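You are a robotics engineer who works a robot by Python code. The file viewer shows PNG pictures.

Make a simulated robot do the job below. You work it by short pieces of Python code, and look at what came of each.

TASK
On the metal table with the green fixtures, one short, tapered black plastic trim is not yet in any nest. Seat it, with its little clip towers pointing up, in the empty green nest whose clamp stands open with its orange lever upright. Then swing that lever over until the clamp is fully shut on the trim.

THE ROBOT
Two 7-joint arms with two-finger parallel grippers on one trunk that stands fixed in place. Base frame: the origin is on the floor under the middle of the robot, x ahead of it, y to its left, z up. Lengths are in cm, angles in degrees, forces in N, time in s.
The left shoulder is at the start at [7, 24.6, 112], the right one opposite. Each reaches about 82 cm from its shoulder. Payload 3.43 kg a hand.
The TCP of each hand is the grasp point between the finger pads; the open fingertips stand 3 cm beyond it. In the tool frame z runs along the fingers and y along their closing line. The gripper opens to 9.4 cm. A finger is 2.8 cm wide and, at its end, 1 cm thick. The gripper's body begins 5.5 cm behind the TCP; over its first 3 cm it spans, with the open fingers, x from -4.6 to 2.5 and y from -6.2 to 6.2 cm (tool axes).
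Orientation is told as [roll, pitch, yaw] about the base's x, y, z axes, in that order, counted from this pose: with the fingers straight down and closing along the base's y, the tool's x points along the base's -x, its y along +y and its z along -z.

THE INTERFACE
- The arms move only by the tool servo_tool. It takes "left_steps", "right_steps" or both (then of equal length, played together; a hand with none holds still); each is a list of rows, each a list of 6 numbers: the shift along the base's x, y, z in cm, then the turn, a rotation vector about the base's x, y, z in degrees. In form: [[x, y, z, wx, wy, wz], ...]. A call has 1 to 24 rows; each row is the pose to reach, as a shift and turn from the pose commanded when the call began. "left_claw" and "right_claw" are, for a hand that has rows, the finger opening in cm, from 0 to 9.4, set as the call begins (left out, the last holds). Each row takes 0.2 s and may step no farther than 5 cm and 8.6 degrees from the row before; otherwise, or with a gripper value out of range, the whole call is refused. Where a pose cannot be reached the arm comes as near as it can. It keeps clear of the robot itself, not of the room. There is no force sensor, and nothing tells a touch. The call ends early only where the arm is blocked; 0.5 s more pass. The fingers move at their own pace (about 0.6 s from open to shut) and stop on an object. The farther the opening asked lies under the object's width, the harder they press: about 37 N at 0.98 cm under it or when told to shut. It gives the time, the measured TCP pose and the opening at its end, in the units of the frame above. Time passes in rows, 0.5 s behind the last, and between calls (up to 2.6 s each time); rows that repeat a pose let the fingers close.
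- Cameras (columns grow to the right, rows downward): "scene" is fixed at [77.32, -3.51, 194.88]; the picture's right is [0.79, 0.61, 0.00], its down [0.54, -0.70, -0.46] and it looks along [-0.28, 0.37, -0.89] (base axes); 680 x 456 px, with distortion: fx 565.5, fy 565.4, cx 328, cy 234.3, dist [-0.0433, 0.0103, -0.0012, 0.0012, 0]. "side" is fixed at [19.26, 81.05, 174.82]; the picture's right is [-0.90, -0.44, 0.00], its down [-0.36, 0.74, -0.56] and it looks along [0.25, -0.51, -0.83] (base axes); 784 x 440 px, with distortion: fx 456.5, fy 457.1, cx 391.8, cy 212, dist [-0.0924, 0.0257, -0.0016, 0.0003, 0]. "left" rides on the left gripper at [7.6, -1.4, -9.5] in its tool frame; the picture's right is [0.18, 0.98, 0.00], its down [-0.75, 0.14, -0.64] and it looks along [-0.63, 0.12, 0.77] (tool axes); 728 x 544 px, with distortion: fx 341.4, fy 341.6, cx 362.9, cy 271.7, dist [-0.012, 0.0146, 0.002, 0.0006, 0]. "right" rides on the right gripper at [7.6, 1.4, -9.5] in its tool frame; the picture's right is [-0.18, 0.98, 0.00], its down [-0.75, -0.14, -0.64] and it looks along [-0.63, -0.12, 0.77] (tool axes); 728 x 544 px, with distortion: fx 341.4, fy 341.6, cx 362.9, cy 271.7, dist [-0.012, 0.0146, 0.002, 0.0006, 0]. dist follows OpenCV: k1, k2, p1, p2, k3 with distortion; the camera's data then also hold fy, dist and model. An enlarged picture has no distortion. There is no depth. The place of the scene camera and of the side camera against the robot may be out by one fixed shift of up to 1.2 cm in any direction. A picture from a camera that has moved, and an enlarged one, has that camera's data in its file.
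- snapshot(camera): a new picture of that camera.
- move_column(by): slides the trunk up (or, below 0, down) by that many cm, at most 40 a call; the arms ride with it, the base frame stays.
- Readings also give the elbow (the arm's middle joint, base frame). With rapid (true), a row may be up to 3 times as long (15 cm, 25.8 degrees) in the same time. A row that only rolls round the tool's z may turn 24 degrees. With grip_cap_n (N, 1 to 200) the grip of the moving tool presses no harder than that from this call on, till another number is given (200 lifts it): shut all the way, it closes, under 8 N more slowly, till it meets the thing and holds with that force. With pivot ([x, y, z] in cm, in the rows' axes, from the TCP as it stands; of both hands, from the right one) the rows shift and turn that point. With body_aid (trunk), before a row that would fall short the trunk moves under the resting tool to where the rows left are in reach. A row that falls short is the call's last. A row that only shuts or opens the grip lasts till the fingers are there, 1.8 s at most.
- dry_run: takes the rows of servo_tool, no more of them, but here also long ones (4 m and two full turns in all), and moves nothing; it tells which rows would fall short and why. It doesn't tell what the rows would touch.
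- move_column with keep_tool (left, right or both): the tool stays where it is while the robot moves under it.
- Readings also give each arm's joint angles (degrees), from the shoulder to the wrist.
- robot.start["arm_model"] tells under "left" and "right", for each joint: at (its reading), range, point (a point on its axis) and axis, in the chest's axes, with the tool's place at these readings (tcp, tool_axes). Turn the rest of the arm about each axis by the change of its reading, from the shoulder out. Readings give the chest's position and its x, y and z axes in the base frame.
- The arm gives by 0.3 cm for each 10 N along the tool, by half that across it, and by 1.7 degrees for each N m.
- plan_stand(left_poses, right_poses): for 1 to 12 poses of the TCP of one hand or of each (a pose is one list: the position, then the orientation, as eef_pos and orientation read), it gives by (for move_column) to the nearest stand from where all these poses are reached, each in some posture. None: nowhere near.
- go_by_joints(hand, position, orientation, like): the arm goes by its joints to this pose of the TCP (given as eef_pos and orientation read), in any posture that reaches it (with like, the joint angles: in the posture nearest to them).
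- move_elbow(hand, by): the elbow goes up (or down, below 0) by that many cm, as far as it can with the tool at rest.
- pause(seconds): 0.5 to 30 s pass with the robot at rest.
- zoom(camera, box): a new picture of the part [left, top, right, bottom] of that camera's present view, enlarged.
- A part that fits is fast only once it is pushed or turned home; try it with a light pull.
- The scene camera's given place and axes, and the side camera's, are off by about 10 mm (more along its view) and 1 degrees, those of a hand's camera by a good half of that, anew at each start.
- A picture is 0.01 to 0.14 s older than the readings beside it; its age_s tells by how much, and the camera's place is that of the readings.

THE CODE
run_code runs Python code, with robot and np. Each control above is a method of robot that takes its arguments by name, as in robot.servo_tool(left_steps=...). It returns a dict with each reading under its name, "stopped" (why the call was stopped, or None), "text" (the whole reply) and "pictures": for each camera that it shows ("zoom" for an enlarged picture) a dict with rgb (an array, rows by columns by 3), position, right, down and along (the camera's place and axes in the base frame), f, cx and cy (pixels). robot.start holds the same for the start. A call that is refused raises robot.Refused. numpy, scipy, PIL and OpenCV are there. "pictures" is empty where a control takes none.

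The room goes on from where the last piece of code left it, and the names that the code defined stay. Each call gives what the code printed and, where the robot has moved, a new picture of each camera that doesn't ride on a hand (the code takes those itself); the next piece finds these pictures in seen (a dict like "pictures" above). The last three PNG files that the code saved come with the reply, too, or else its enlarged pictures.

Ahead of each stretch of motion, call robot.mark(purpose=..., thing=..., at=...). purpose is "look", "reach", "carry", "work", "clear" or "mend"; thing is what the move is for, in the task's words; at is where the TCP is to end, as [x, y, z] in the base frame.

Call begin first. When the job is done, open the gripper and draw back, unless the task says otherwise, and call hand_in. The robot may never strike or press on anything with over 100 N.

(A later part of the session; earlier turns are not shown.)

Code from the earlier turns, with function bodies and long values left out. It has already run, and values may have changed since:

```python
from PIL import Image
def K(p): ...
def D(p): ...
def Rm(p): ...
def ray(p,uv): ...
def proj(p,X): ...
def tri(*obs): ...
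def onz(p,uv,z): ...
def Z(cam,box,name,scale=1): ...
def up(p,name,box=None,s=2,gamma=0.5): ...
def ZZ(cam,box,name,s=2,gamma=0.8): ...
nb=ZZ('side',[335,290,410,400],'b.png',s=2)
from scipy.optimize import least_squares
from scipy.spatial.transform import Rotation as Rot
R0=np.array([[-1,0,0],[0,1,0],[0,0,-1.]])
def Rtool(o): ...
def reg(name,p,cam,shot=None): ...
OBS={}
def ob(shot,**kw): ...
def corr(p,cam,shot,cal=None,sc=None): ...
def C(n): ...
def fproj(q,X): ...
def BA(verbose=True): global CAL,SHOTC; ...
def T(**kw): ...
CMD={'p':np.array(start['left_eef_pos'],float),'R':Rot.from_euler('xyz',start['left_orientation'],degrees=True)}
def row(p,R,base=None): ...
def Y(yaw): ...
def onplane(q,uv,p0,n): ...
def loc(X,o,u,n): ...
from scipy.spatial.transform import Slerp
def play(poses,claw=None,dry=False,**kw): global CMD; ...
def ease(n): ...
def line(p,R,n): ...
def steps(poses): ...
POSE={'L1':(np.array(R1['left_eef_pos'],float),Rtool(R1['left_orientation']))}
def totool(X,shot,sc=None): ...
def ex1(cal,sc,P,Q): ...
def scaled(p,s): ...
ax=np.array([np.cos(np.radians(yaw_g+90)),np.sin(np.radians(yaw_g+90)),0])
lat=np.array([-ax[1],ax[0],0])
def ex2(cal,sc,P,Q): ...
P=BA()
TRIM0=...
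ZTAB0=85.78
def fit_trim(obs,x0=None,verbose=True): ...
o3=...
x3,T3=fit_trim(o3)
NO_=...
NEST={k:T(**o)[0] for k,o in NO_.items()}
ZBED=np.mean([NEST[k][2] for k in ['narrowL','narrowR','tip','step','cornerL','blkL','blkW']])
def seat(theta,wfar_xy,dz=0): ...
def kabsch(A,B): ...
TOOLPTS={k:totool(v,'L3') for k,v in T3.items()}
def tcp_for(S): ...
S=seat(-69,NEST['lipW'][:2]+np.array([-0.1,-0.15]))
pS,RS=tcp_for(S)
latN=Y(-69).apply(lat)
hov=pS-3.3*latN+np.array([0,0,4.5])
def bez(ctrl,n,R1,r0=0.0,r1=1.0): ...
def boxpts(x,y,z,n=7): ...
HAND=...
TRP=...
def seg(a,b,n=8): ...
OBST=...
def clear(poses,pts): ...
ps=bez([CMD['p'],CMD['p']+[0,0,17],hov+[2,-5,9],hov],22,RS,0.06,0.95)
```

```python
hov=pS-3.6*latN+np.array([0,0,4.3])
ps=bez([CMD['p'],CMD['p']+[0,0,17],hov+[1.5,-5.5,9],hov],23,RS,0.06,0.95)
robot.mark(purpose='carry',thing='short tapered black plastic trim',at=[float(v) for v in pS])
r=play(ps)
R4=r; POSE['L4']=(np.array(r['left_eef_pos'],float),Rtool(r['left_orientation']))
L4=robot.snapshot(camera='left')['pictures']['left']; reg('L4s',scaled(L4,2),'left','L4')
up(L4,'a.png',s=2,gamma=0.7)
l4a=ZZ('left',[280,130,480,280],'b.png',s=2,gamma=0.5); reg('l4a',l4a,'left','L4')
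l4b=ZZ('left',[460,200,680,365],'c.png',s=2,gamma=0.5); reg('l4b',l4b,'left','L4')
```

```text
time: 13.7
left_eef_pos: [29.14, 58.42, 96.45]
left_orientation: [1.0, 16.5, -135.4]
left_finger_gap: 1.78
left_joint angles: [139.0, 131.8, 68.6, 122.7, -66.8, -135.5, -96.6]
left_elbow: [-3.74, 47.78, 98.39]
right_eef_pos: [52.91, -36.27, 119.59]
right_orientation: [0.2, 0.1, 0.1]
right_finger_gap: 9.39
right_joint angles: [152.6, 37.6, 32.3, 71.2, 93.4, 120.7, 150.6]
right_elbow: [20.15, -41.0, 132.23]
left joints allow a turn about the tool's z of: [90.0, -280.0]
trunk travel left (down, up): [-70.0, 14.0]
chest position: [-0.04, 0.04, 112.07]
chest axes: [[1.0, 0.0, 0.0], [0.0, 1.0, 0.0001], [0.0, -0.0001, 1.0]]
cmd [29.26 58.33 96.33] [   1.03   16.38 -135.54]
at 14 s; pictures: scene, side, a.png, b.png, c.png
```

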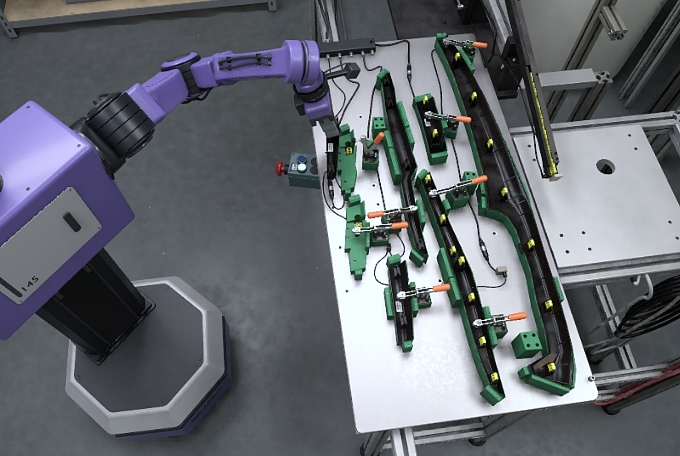

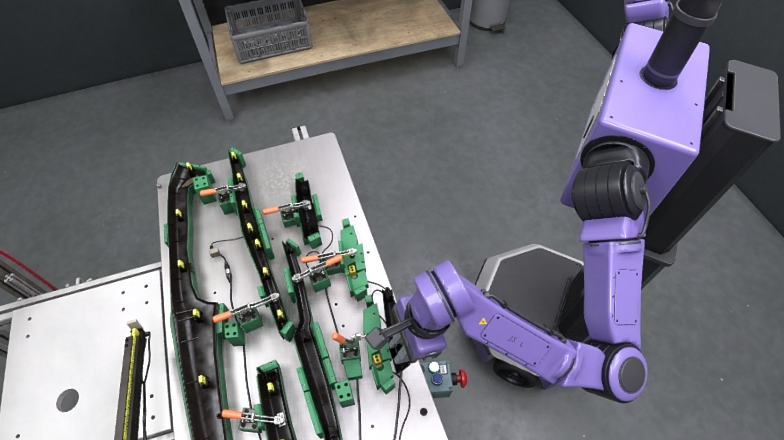

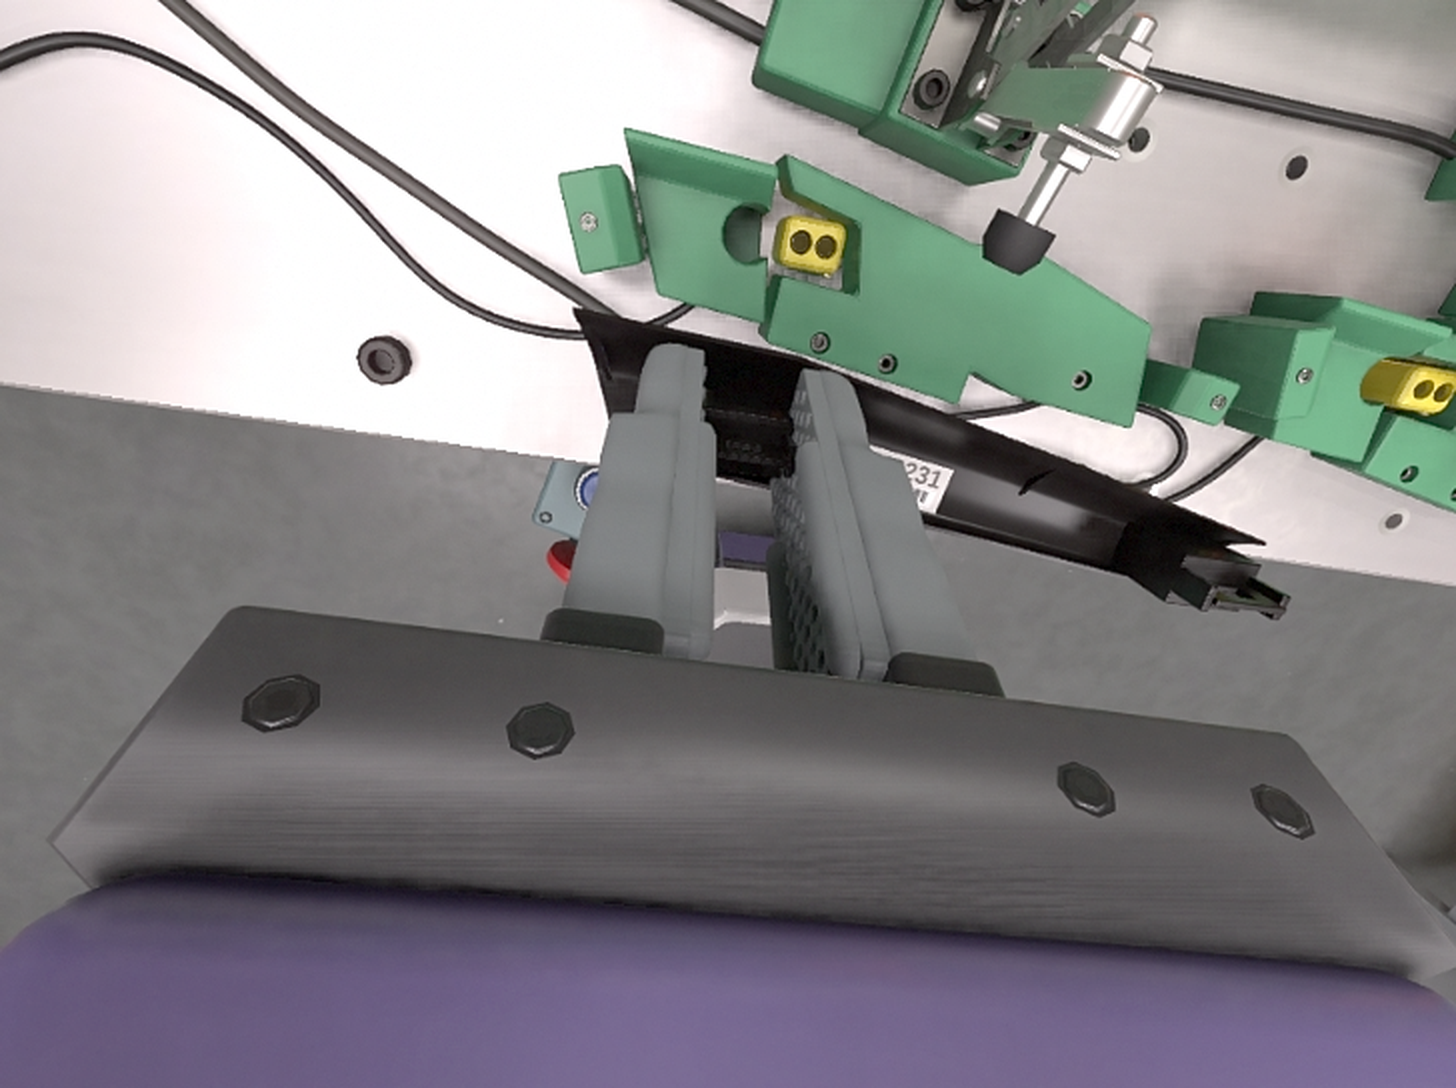

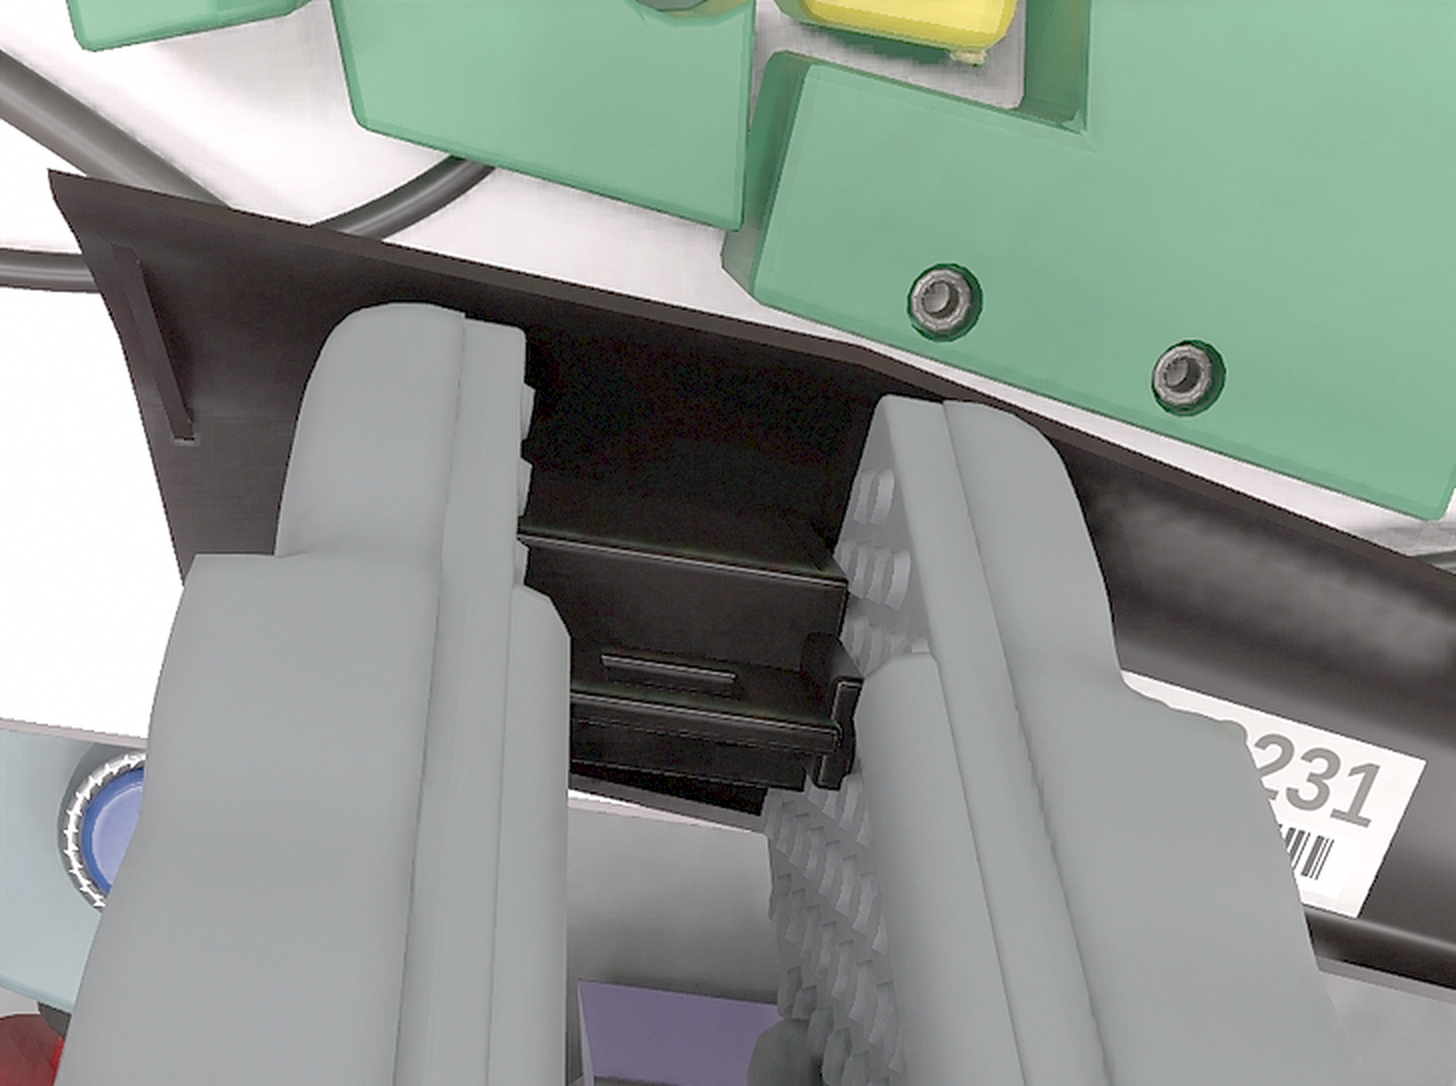

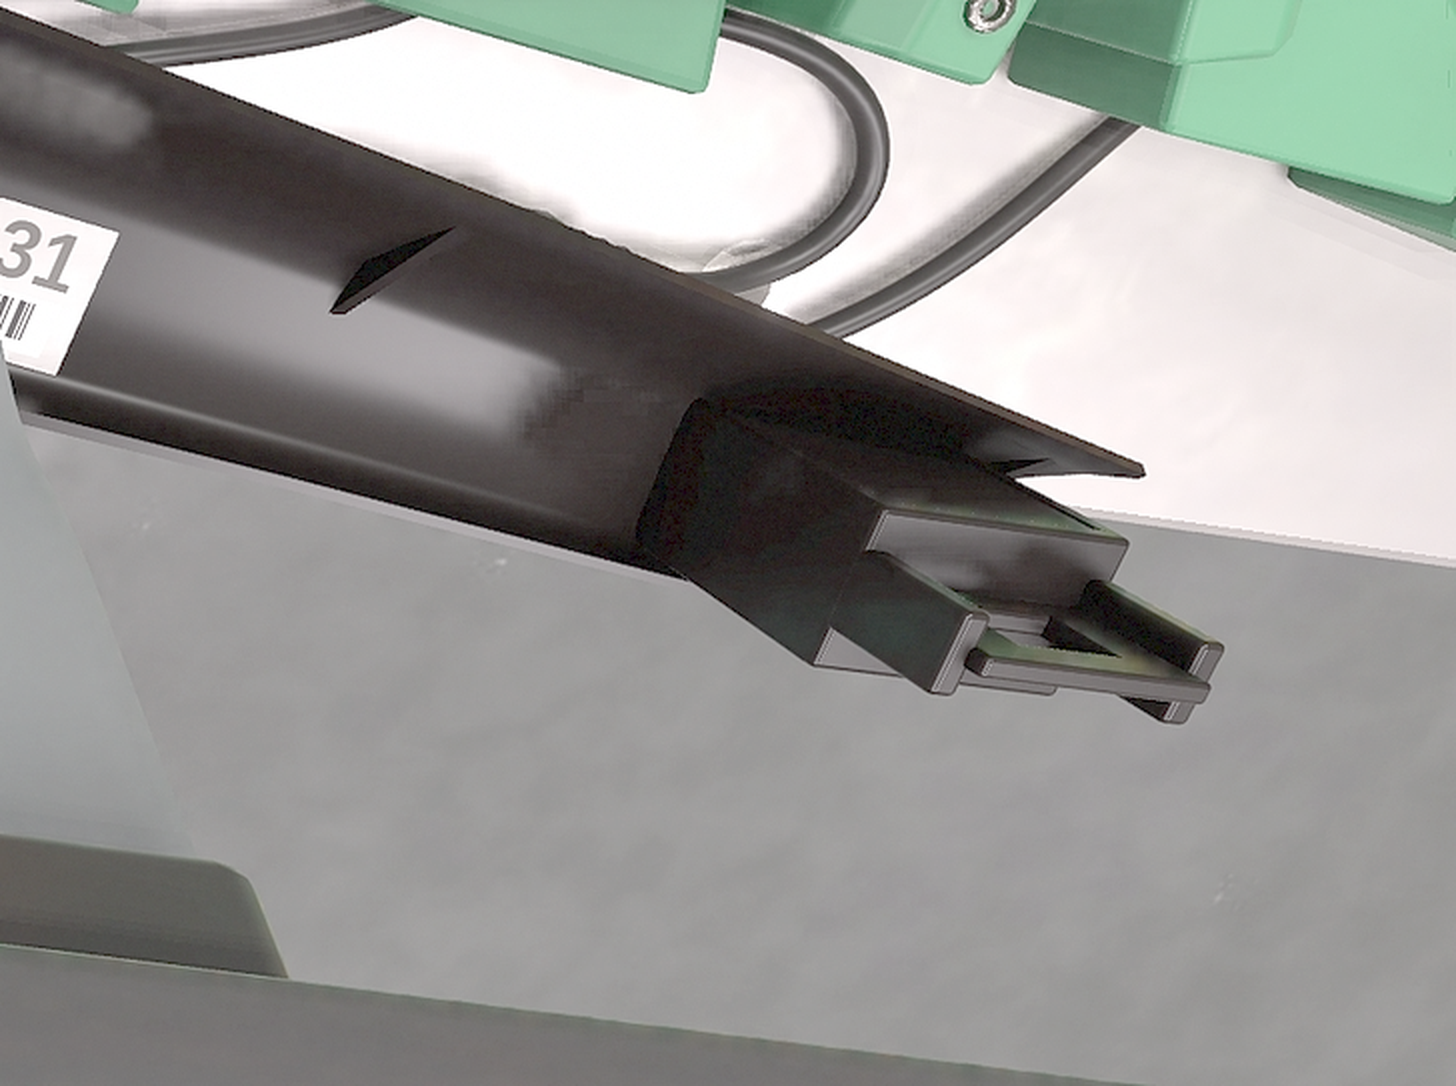

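```python
l4c=ZZ('left',[270,50,440,178],'a.png',s=2,gamma=1.0); reg('l4c',l4c,'left','L4')
l4d=ZZ('left',[500,110,670,238],'b.png',s=2,gamma=1.0); reg('l4d',l4d,'left','L4')
s4a=ZZ('scene',[305,110,395,205],'c.png',s=2,gamma=0.7); reg('s4a',s4a,'scene')
```

```text
at 14 s; pictures: a.png, b.png, c.png
```

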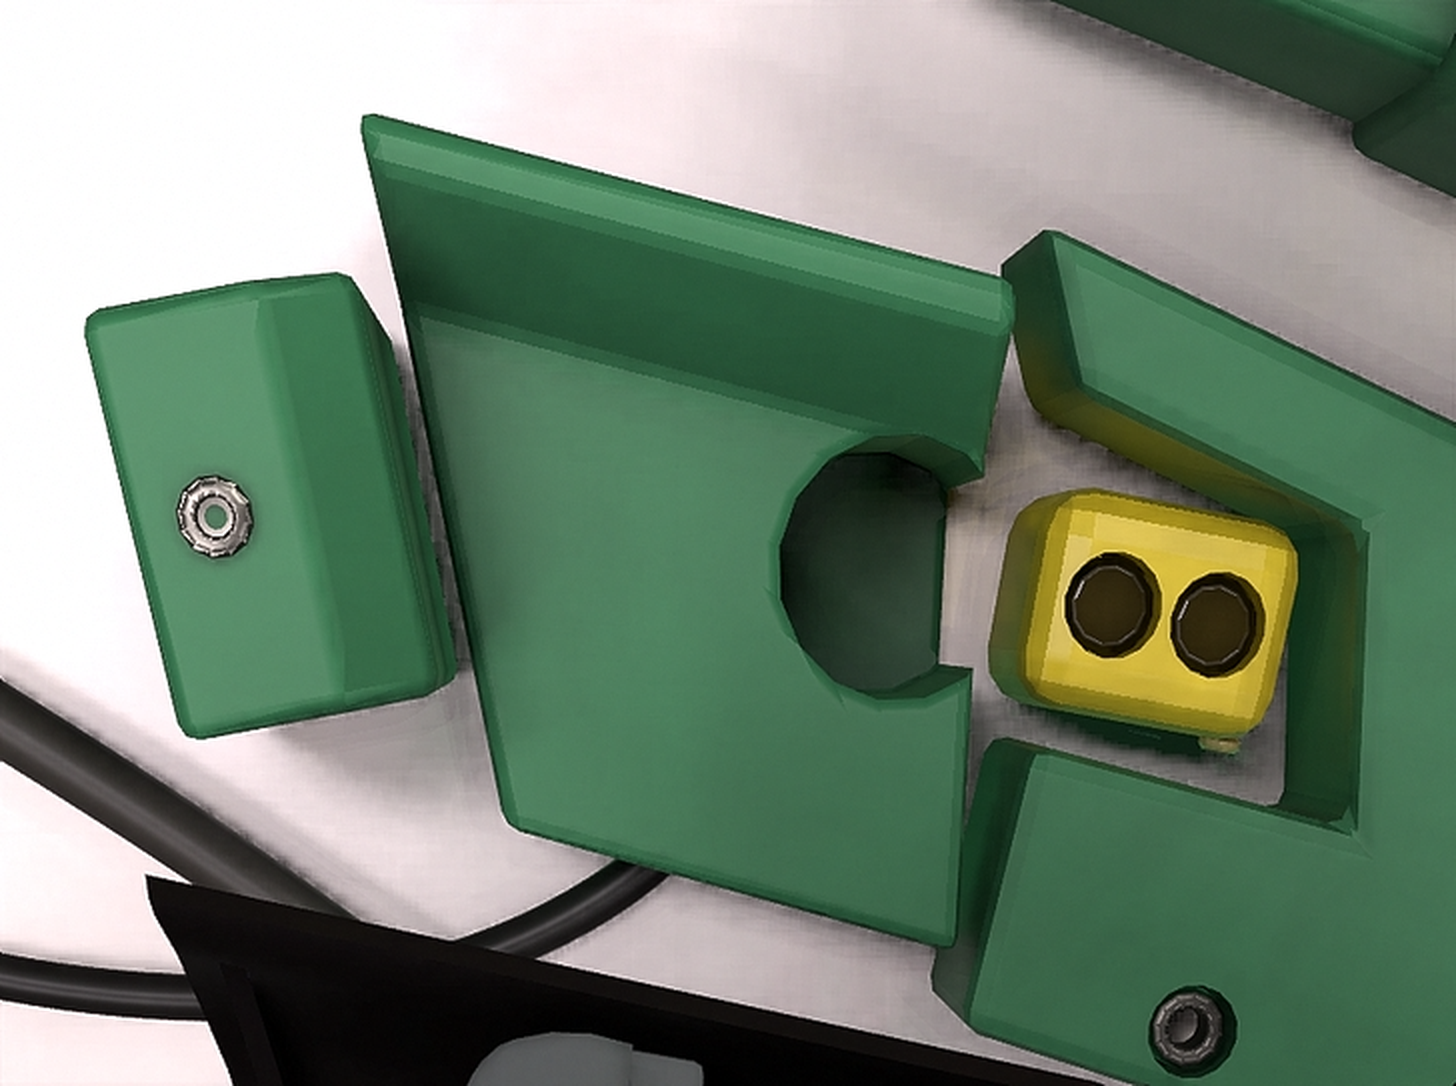

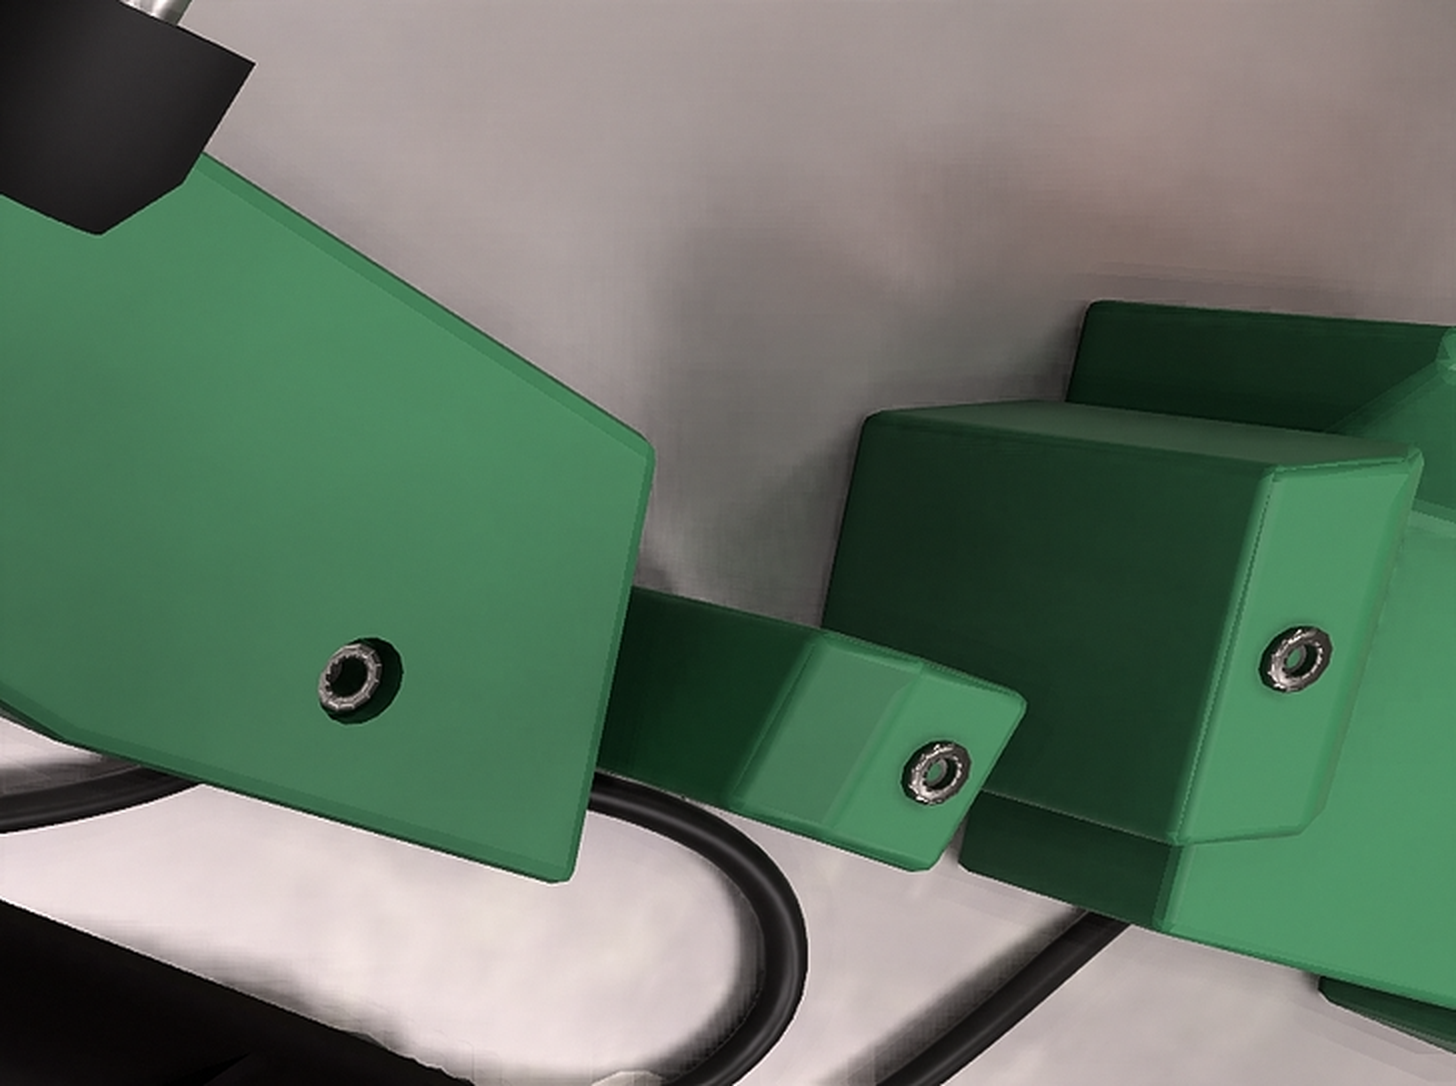

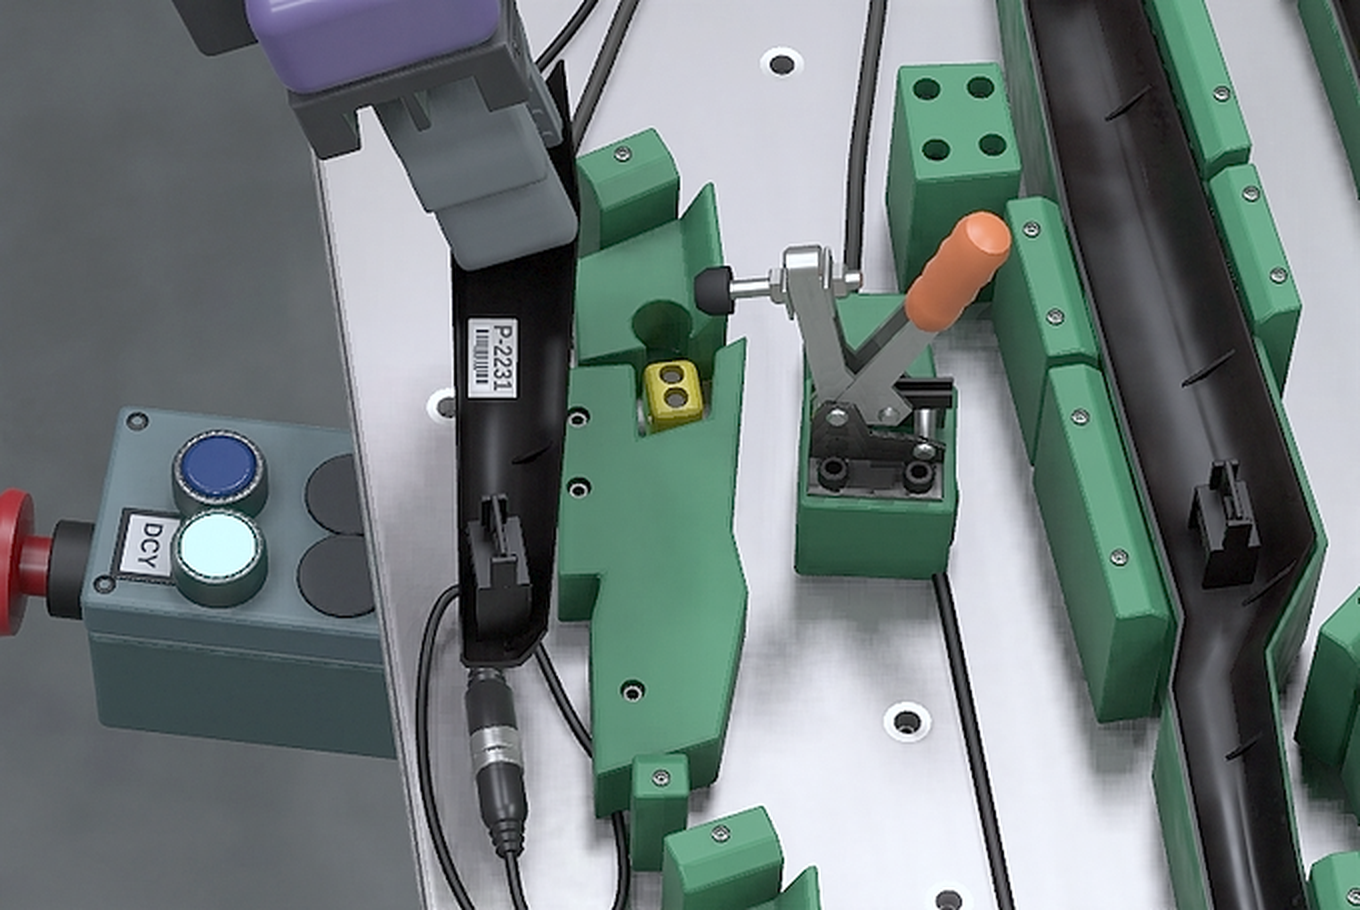

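```python
ob('l4c',stop_big=(215,516),senB=(1112,605),senA=(1216,624),s3=(1188,1027),lipW=(368,118),blkW=(514,825),blkL=(950,944),lipN=(1012,285),tip=(1052,233),cornerL=(972,1030))
ob('l4d',s1=(350,677),stop_small=(936,773),stopB_big=(1296,659),narrowR=(653,447),narrowL=(567,882))
ob('l4a',s2=(1184,377))
ob('L4s',hole1=(1138,139),hole2=(1296,167),hole4=(1393,521))
ob('s4a',stop_big=(622,153))
for k in ['lipW','blkW','blkL','lipN','tip','cornerL','narrowR','narrowL']:
    for s,uv in NO_[k].items(): OBS[k][s]=uv
import time; t0=time.time()
P=BA(); print(time.time()-t0)
for k in ['stop_big','stop_small','lipW','lipN','blkW','blkL','narrowL','narrowR','s1','s2','s3','hole1','hole4','lab1','w_far','n_far']: print(k,P[k])
```

```text
res tn1 tb [0.03 0.13]
  res tn2 tb [0.02 0.16]
  res gs4 L1s [-0.11 -0.02]
  res gs4b L2s [0.12 0.01]
  res blkL na [ 0.1  -0.06]
  res narrowL nc [0.15 0.05]
cost 148.9363146159545 526
{'scene': array([ 0.17,  0.63,  0.35, -0.  ,  0.18, -0.41]), 'side': array([-0.44,  1.08,  0.94, -0.21,  0.44, -0.02]), 'left': array([-0.37,  0.5 ,  0.7 , -0.18, -0.22, -0.03])}
{'L0': array([-0.01,  0.02, -0.01, -0.01, -0.06,  0.02]), 'L1': array([ 0.09, -0.05, -0.04, -0.02,  0.04, -0.04]), 'L2': array([-0.06,  0.03,  0.04,  0.07,  0.01, -0.03]), 'L3': array([-0., -0.,  0.,  0.,  0.,  0.]), 'L4': array([-0.01,  0.  ,  0.02, -0.04, -0.05,  0.07])}
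17.30111002922058
stop_big [29.44 63.95 89.56]
stop_small [40.7  50.4  89.27]
lipW [31.34 65.05 88.82]
lipN [33.79 62.33 88.82]
blkW [29.71 61.69 87.82]
blkL [31.55 59.44 87.83]
narrowL [38.96 50.3  87.83]
narrowR [40.57 52.85 87.87]
s1 [38.26 52.63 87.84]
s2 [33.81 56.43 87.86]
s3 [32.55 58.06 87.84]
hole1 [43.17 56.98 85.79]
hole4 [46.59 39.79 85.78]
lab1 [70.75 20.63 85.98]
w_far [63.98 19.8  87.26]
n_far [79.64 23.89 87.21]
at 14 s; pictures: none, as the robot has not moved
```

```python
ZT=85.79; ZBED=87.84
q=C('l4c')
bigface=[onz(q,uv,ZT) for uv in [(392,342),(458,672)]]
print('big face bottom',bigface)
print('big chamfer low',T(l4c=(349,278),nb=(852,756)),T(l4c=(445,688),nb=(928,698)))
print('big top inner',T(l4c=(262,284),nb=(872,783)),T(l4c=(340,700),nb=(948,722)))
print('big top outer',T(l4c=(88,315),nb=(886,800)),T(l4c=(188,735),nb=(963,742)))
foot=[onz(q,uv,ZBED) for uv in [(412,303),(870,424)]]; print('foot',foot)
print('slope top',[onz(q,uv,88.68) for uv in [(380,165),(1000,338)]])
print('lip outer',[onz(q,uv,88.78) for uv in [(368,116),(1010,280)]])
print('blk end',[onz(q,uv,ZBED-0.05) for uv in [(405,310),(506,812)]],'blk left',[onz(q,uv,ZBED-0.05) for uv in [(520,830),(945,946)]])
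print('small low',T(l4d=(816,637),nb=(737,100)),T(l4d=(726,806),nb=(785,88)))
print('small top in',T(l4d=(921,662),nb=(733,72)),T(l4d=(830,838),nb=(781,62)))
print('small top out',T(l4d=(1025,705),nb=(730,44),na=(578,797)),T(l4d=(930,870),nb=(778,38),na=(515,800)))
Image.fromarray(nb['rgb'][0:200,680:880]).resize((1000,1000),Image.LANCZOS).save('a.png')
Image.fromarray(nb['rgb'][660:860,800:1000]).resize((1000,1000),Image.LANCZOS).save('b.png')
s4b=ZZ('side',[355,280,425,390],'c.png',s=2,gamma=0.6); reg('s4b',s4b,'side')
```

```text
big face bottom [array([30.78, 64.4 , 85.79]), array([29.9 , 62.58, 85.79])]
big chamfer low (array([30.76, 64.48, 89.03]), [0.02, 0.02]) (array([29.85, 62.51, 88.61]), [0.05, 0.05])
big top inner (array([30.24, 64.75, 88.54]), [0.13, 0.13]) (array([29.25, 62.79, 88.48]), [0.1, 0.1])
big top outer (array([29.54, 65.09, 89.59]), [0.01, 0.01]) (array([28.58, 63.18, 89.41]), [0.01, 0.01])
foot [array([31.  , 64.31, 87.84]), array([32.86, 62.22, 87.84])]
slope top [array([31.26, 64.86, 88.68]), array([33.63, 62.16, 88.68])]
lip outer [array([31.35, 65.07, 88.78]), array([33.82, 62.37, 88.78])]
blk end [array([30.94, 64.31, 87.79]), array([29.72, 61.75, 87.79])] blk left [array([29.72, 61.61, 87.79]), array([31.53, 59.44, 87.79])]
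small low (array([40.59, 51.51, 88.81]), [0.03, 0.03]) (array([39.7 , 50.69, 88.72]), [0.01, 0.01])
small top in (array([41.03, 50.97, 88.95]), [0.01, 0.01]) (array([40.05, 50.24, 89.05]), [0.02, 0.02])
small top out (array([41.31, 50.54, 89.41]), [0.05, 0.05, 0.04]) (array([40.37, 49.8 , 89.34]), [0.04, 0.04, 0.0])
at 14 s; pictures: a.png, b.png, c.png
```

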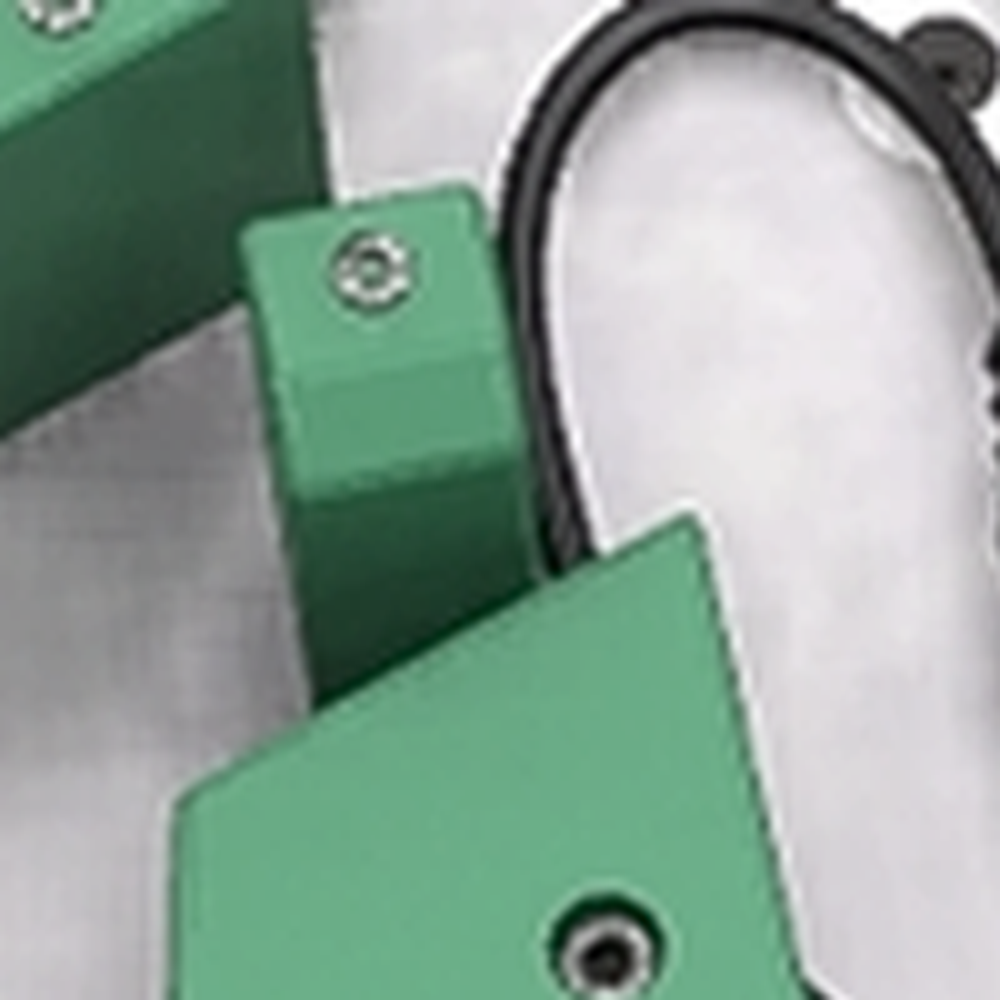

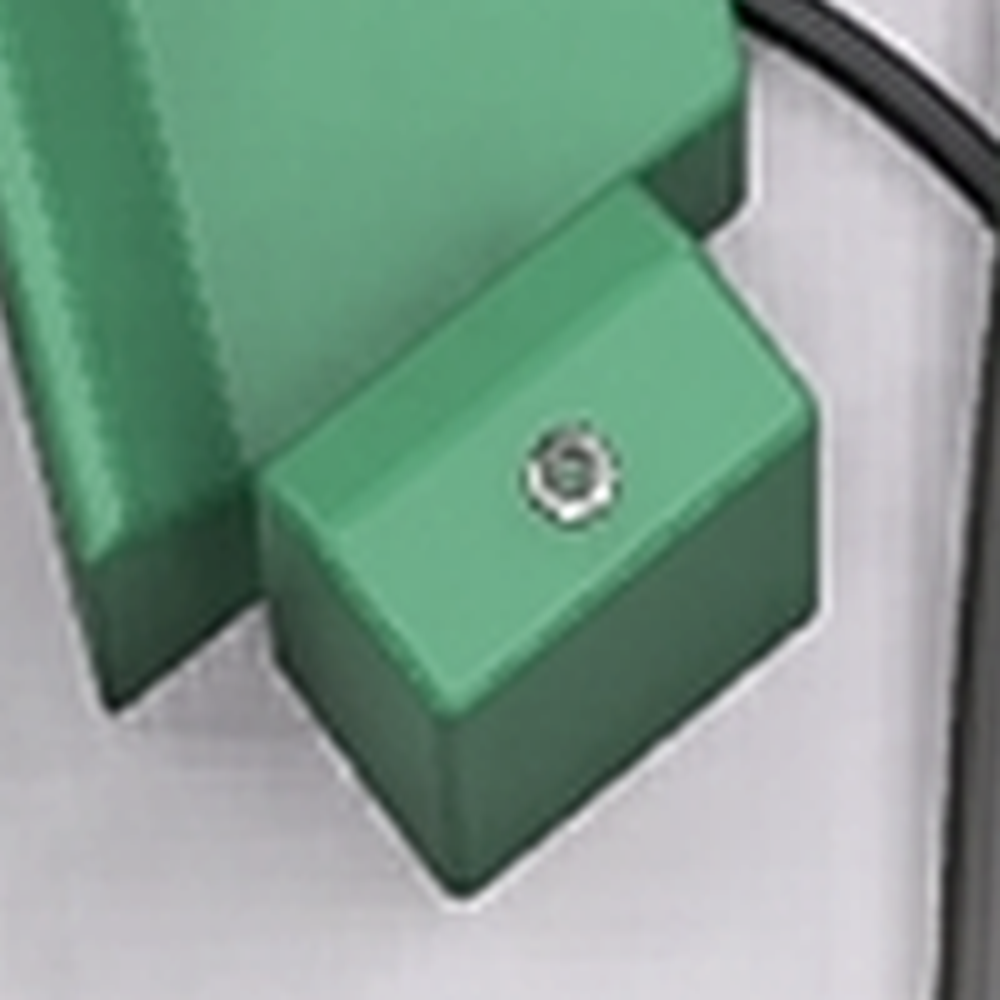

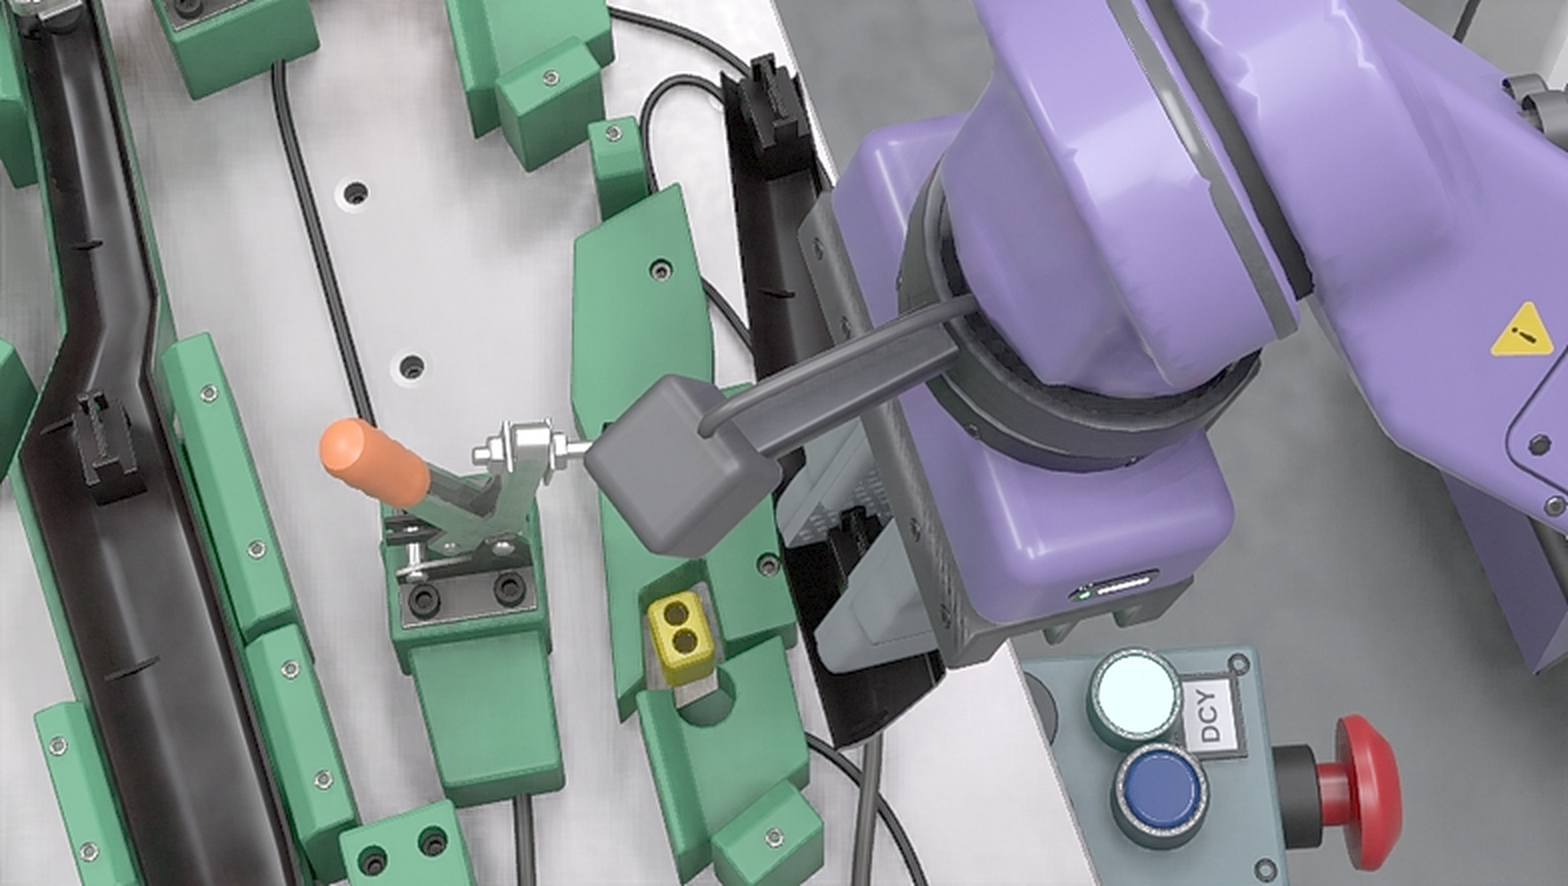

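```python
for k in ['lab1','lab2','lab3','lab4','w_far','bend','n_far','w_near','tw1','tw2','dw1','dw2','tn1','tn2','dn1','dn2']: TRIM0[k]=P[k].copy()
zn=P['w_near'][2]
TRIM0['n_near']=onz(C('ta'),(1184,738),zn); TRIM0['tc']=np.mean([onz(C('l2a'),uv,P['tw1'][2]) for uv in [(479,436),(740,484),(463,514),(721,558)]],axis=0)
e=TRIM0['w_far']-TRIM0['w_near']; e[2]=0; e/=np.linalg.norm(e); ne=np.array([e[1],-e[0],0])
wl=np.array([-np.sin(np.radians(21.2)),np.cos(np.radians(21.2)),0])
for s,pts in [('l1a',[(165,148),(168,178),(190,212),(217,288),(235,360),(278,595),(282,655),(284,672)]),('ta',[(134,137),(140,245),(154,358),(157,378)]),('tb',[(1285,544),(1284,569),(1237,423)])]:
    print(s,[ (round(float((X-TRIM0['w_far'])@wl),2),round(float(X[2]-ZT),2)) for X in [onplane(C(s),uv,TRIM0['w_far'],ne) for uv in pts]])
ka=ZZ('scene',[375,248,425,300],'a.png',s=2,gamma=0.6); reg('ka',ka,'scene')
kb=ZZ('side',[285,168,335,250],'b.png',s=2,gamma=0.6); reg('kb',kb,'side')
s4c=ZZ('scene',[318,155,362,200],'c.png',s=2,gamma=0.5); reg('s4c',s4c,'scene')
```

```text
l1a [(0.08, 1.65), (-0.03, 1.77), (-0.34, 1.11), (-0.84, 0.55), (-1.26, 0.34), (-2.5, 0.43), (-2.72, 0.8), (-2.79, 0.86)]
ta [(-0.1, 1.68), (-1.15, 0.06), (-2.66, 0.28), (-2.96, 0.44)]
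tb [(-0.18, 1.3), (-0.6, 0.31), (-3.04, 0.32)]
at 14 s; pictures: a.png, b.png, c.png
```

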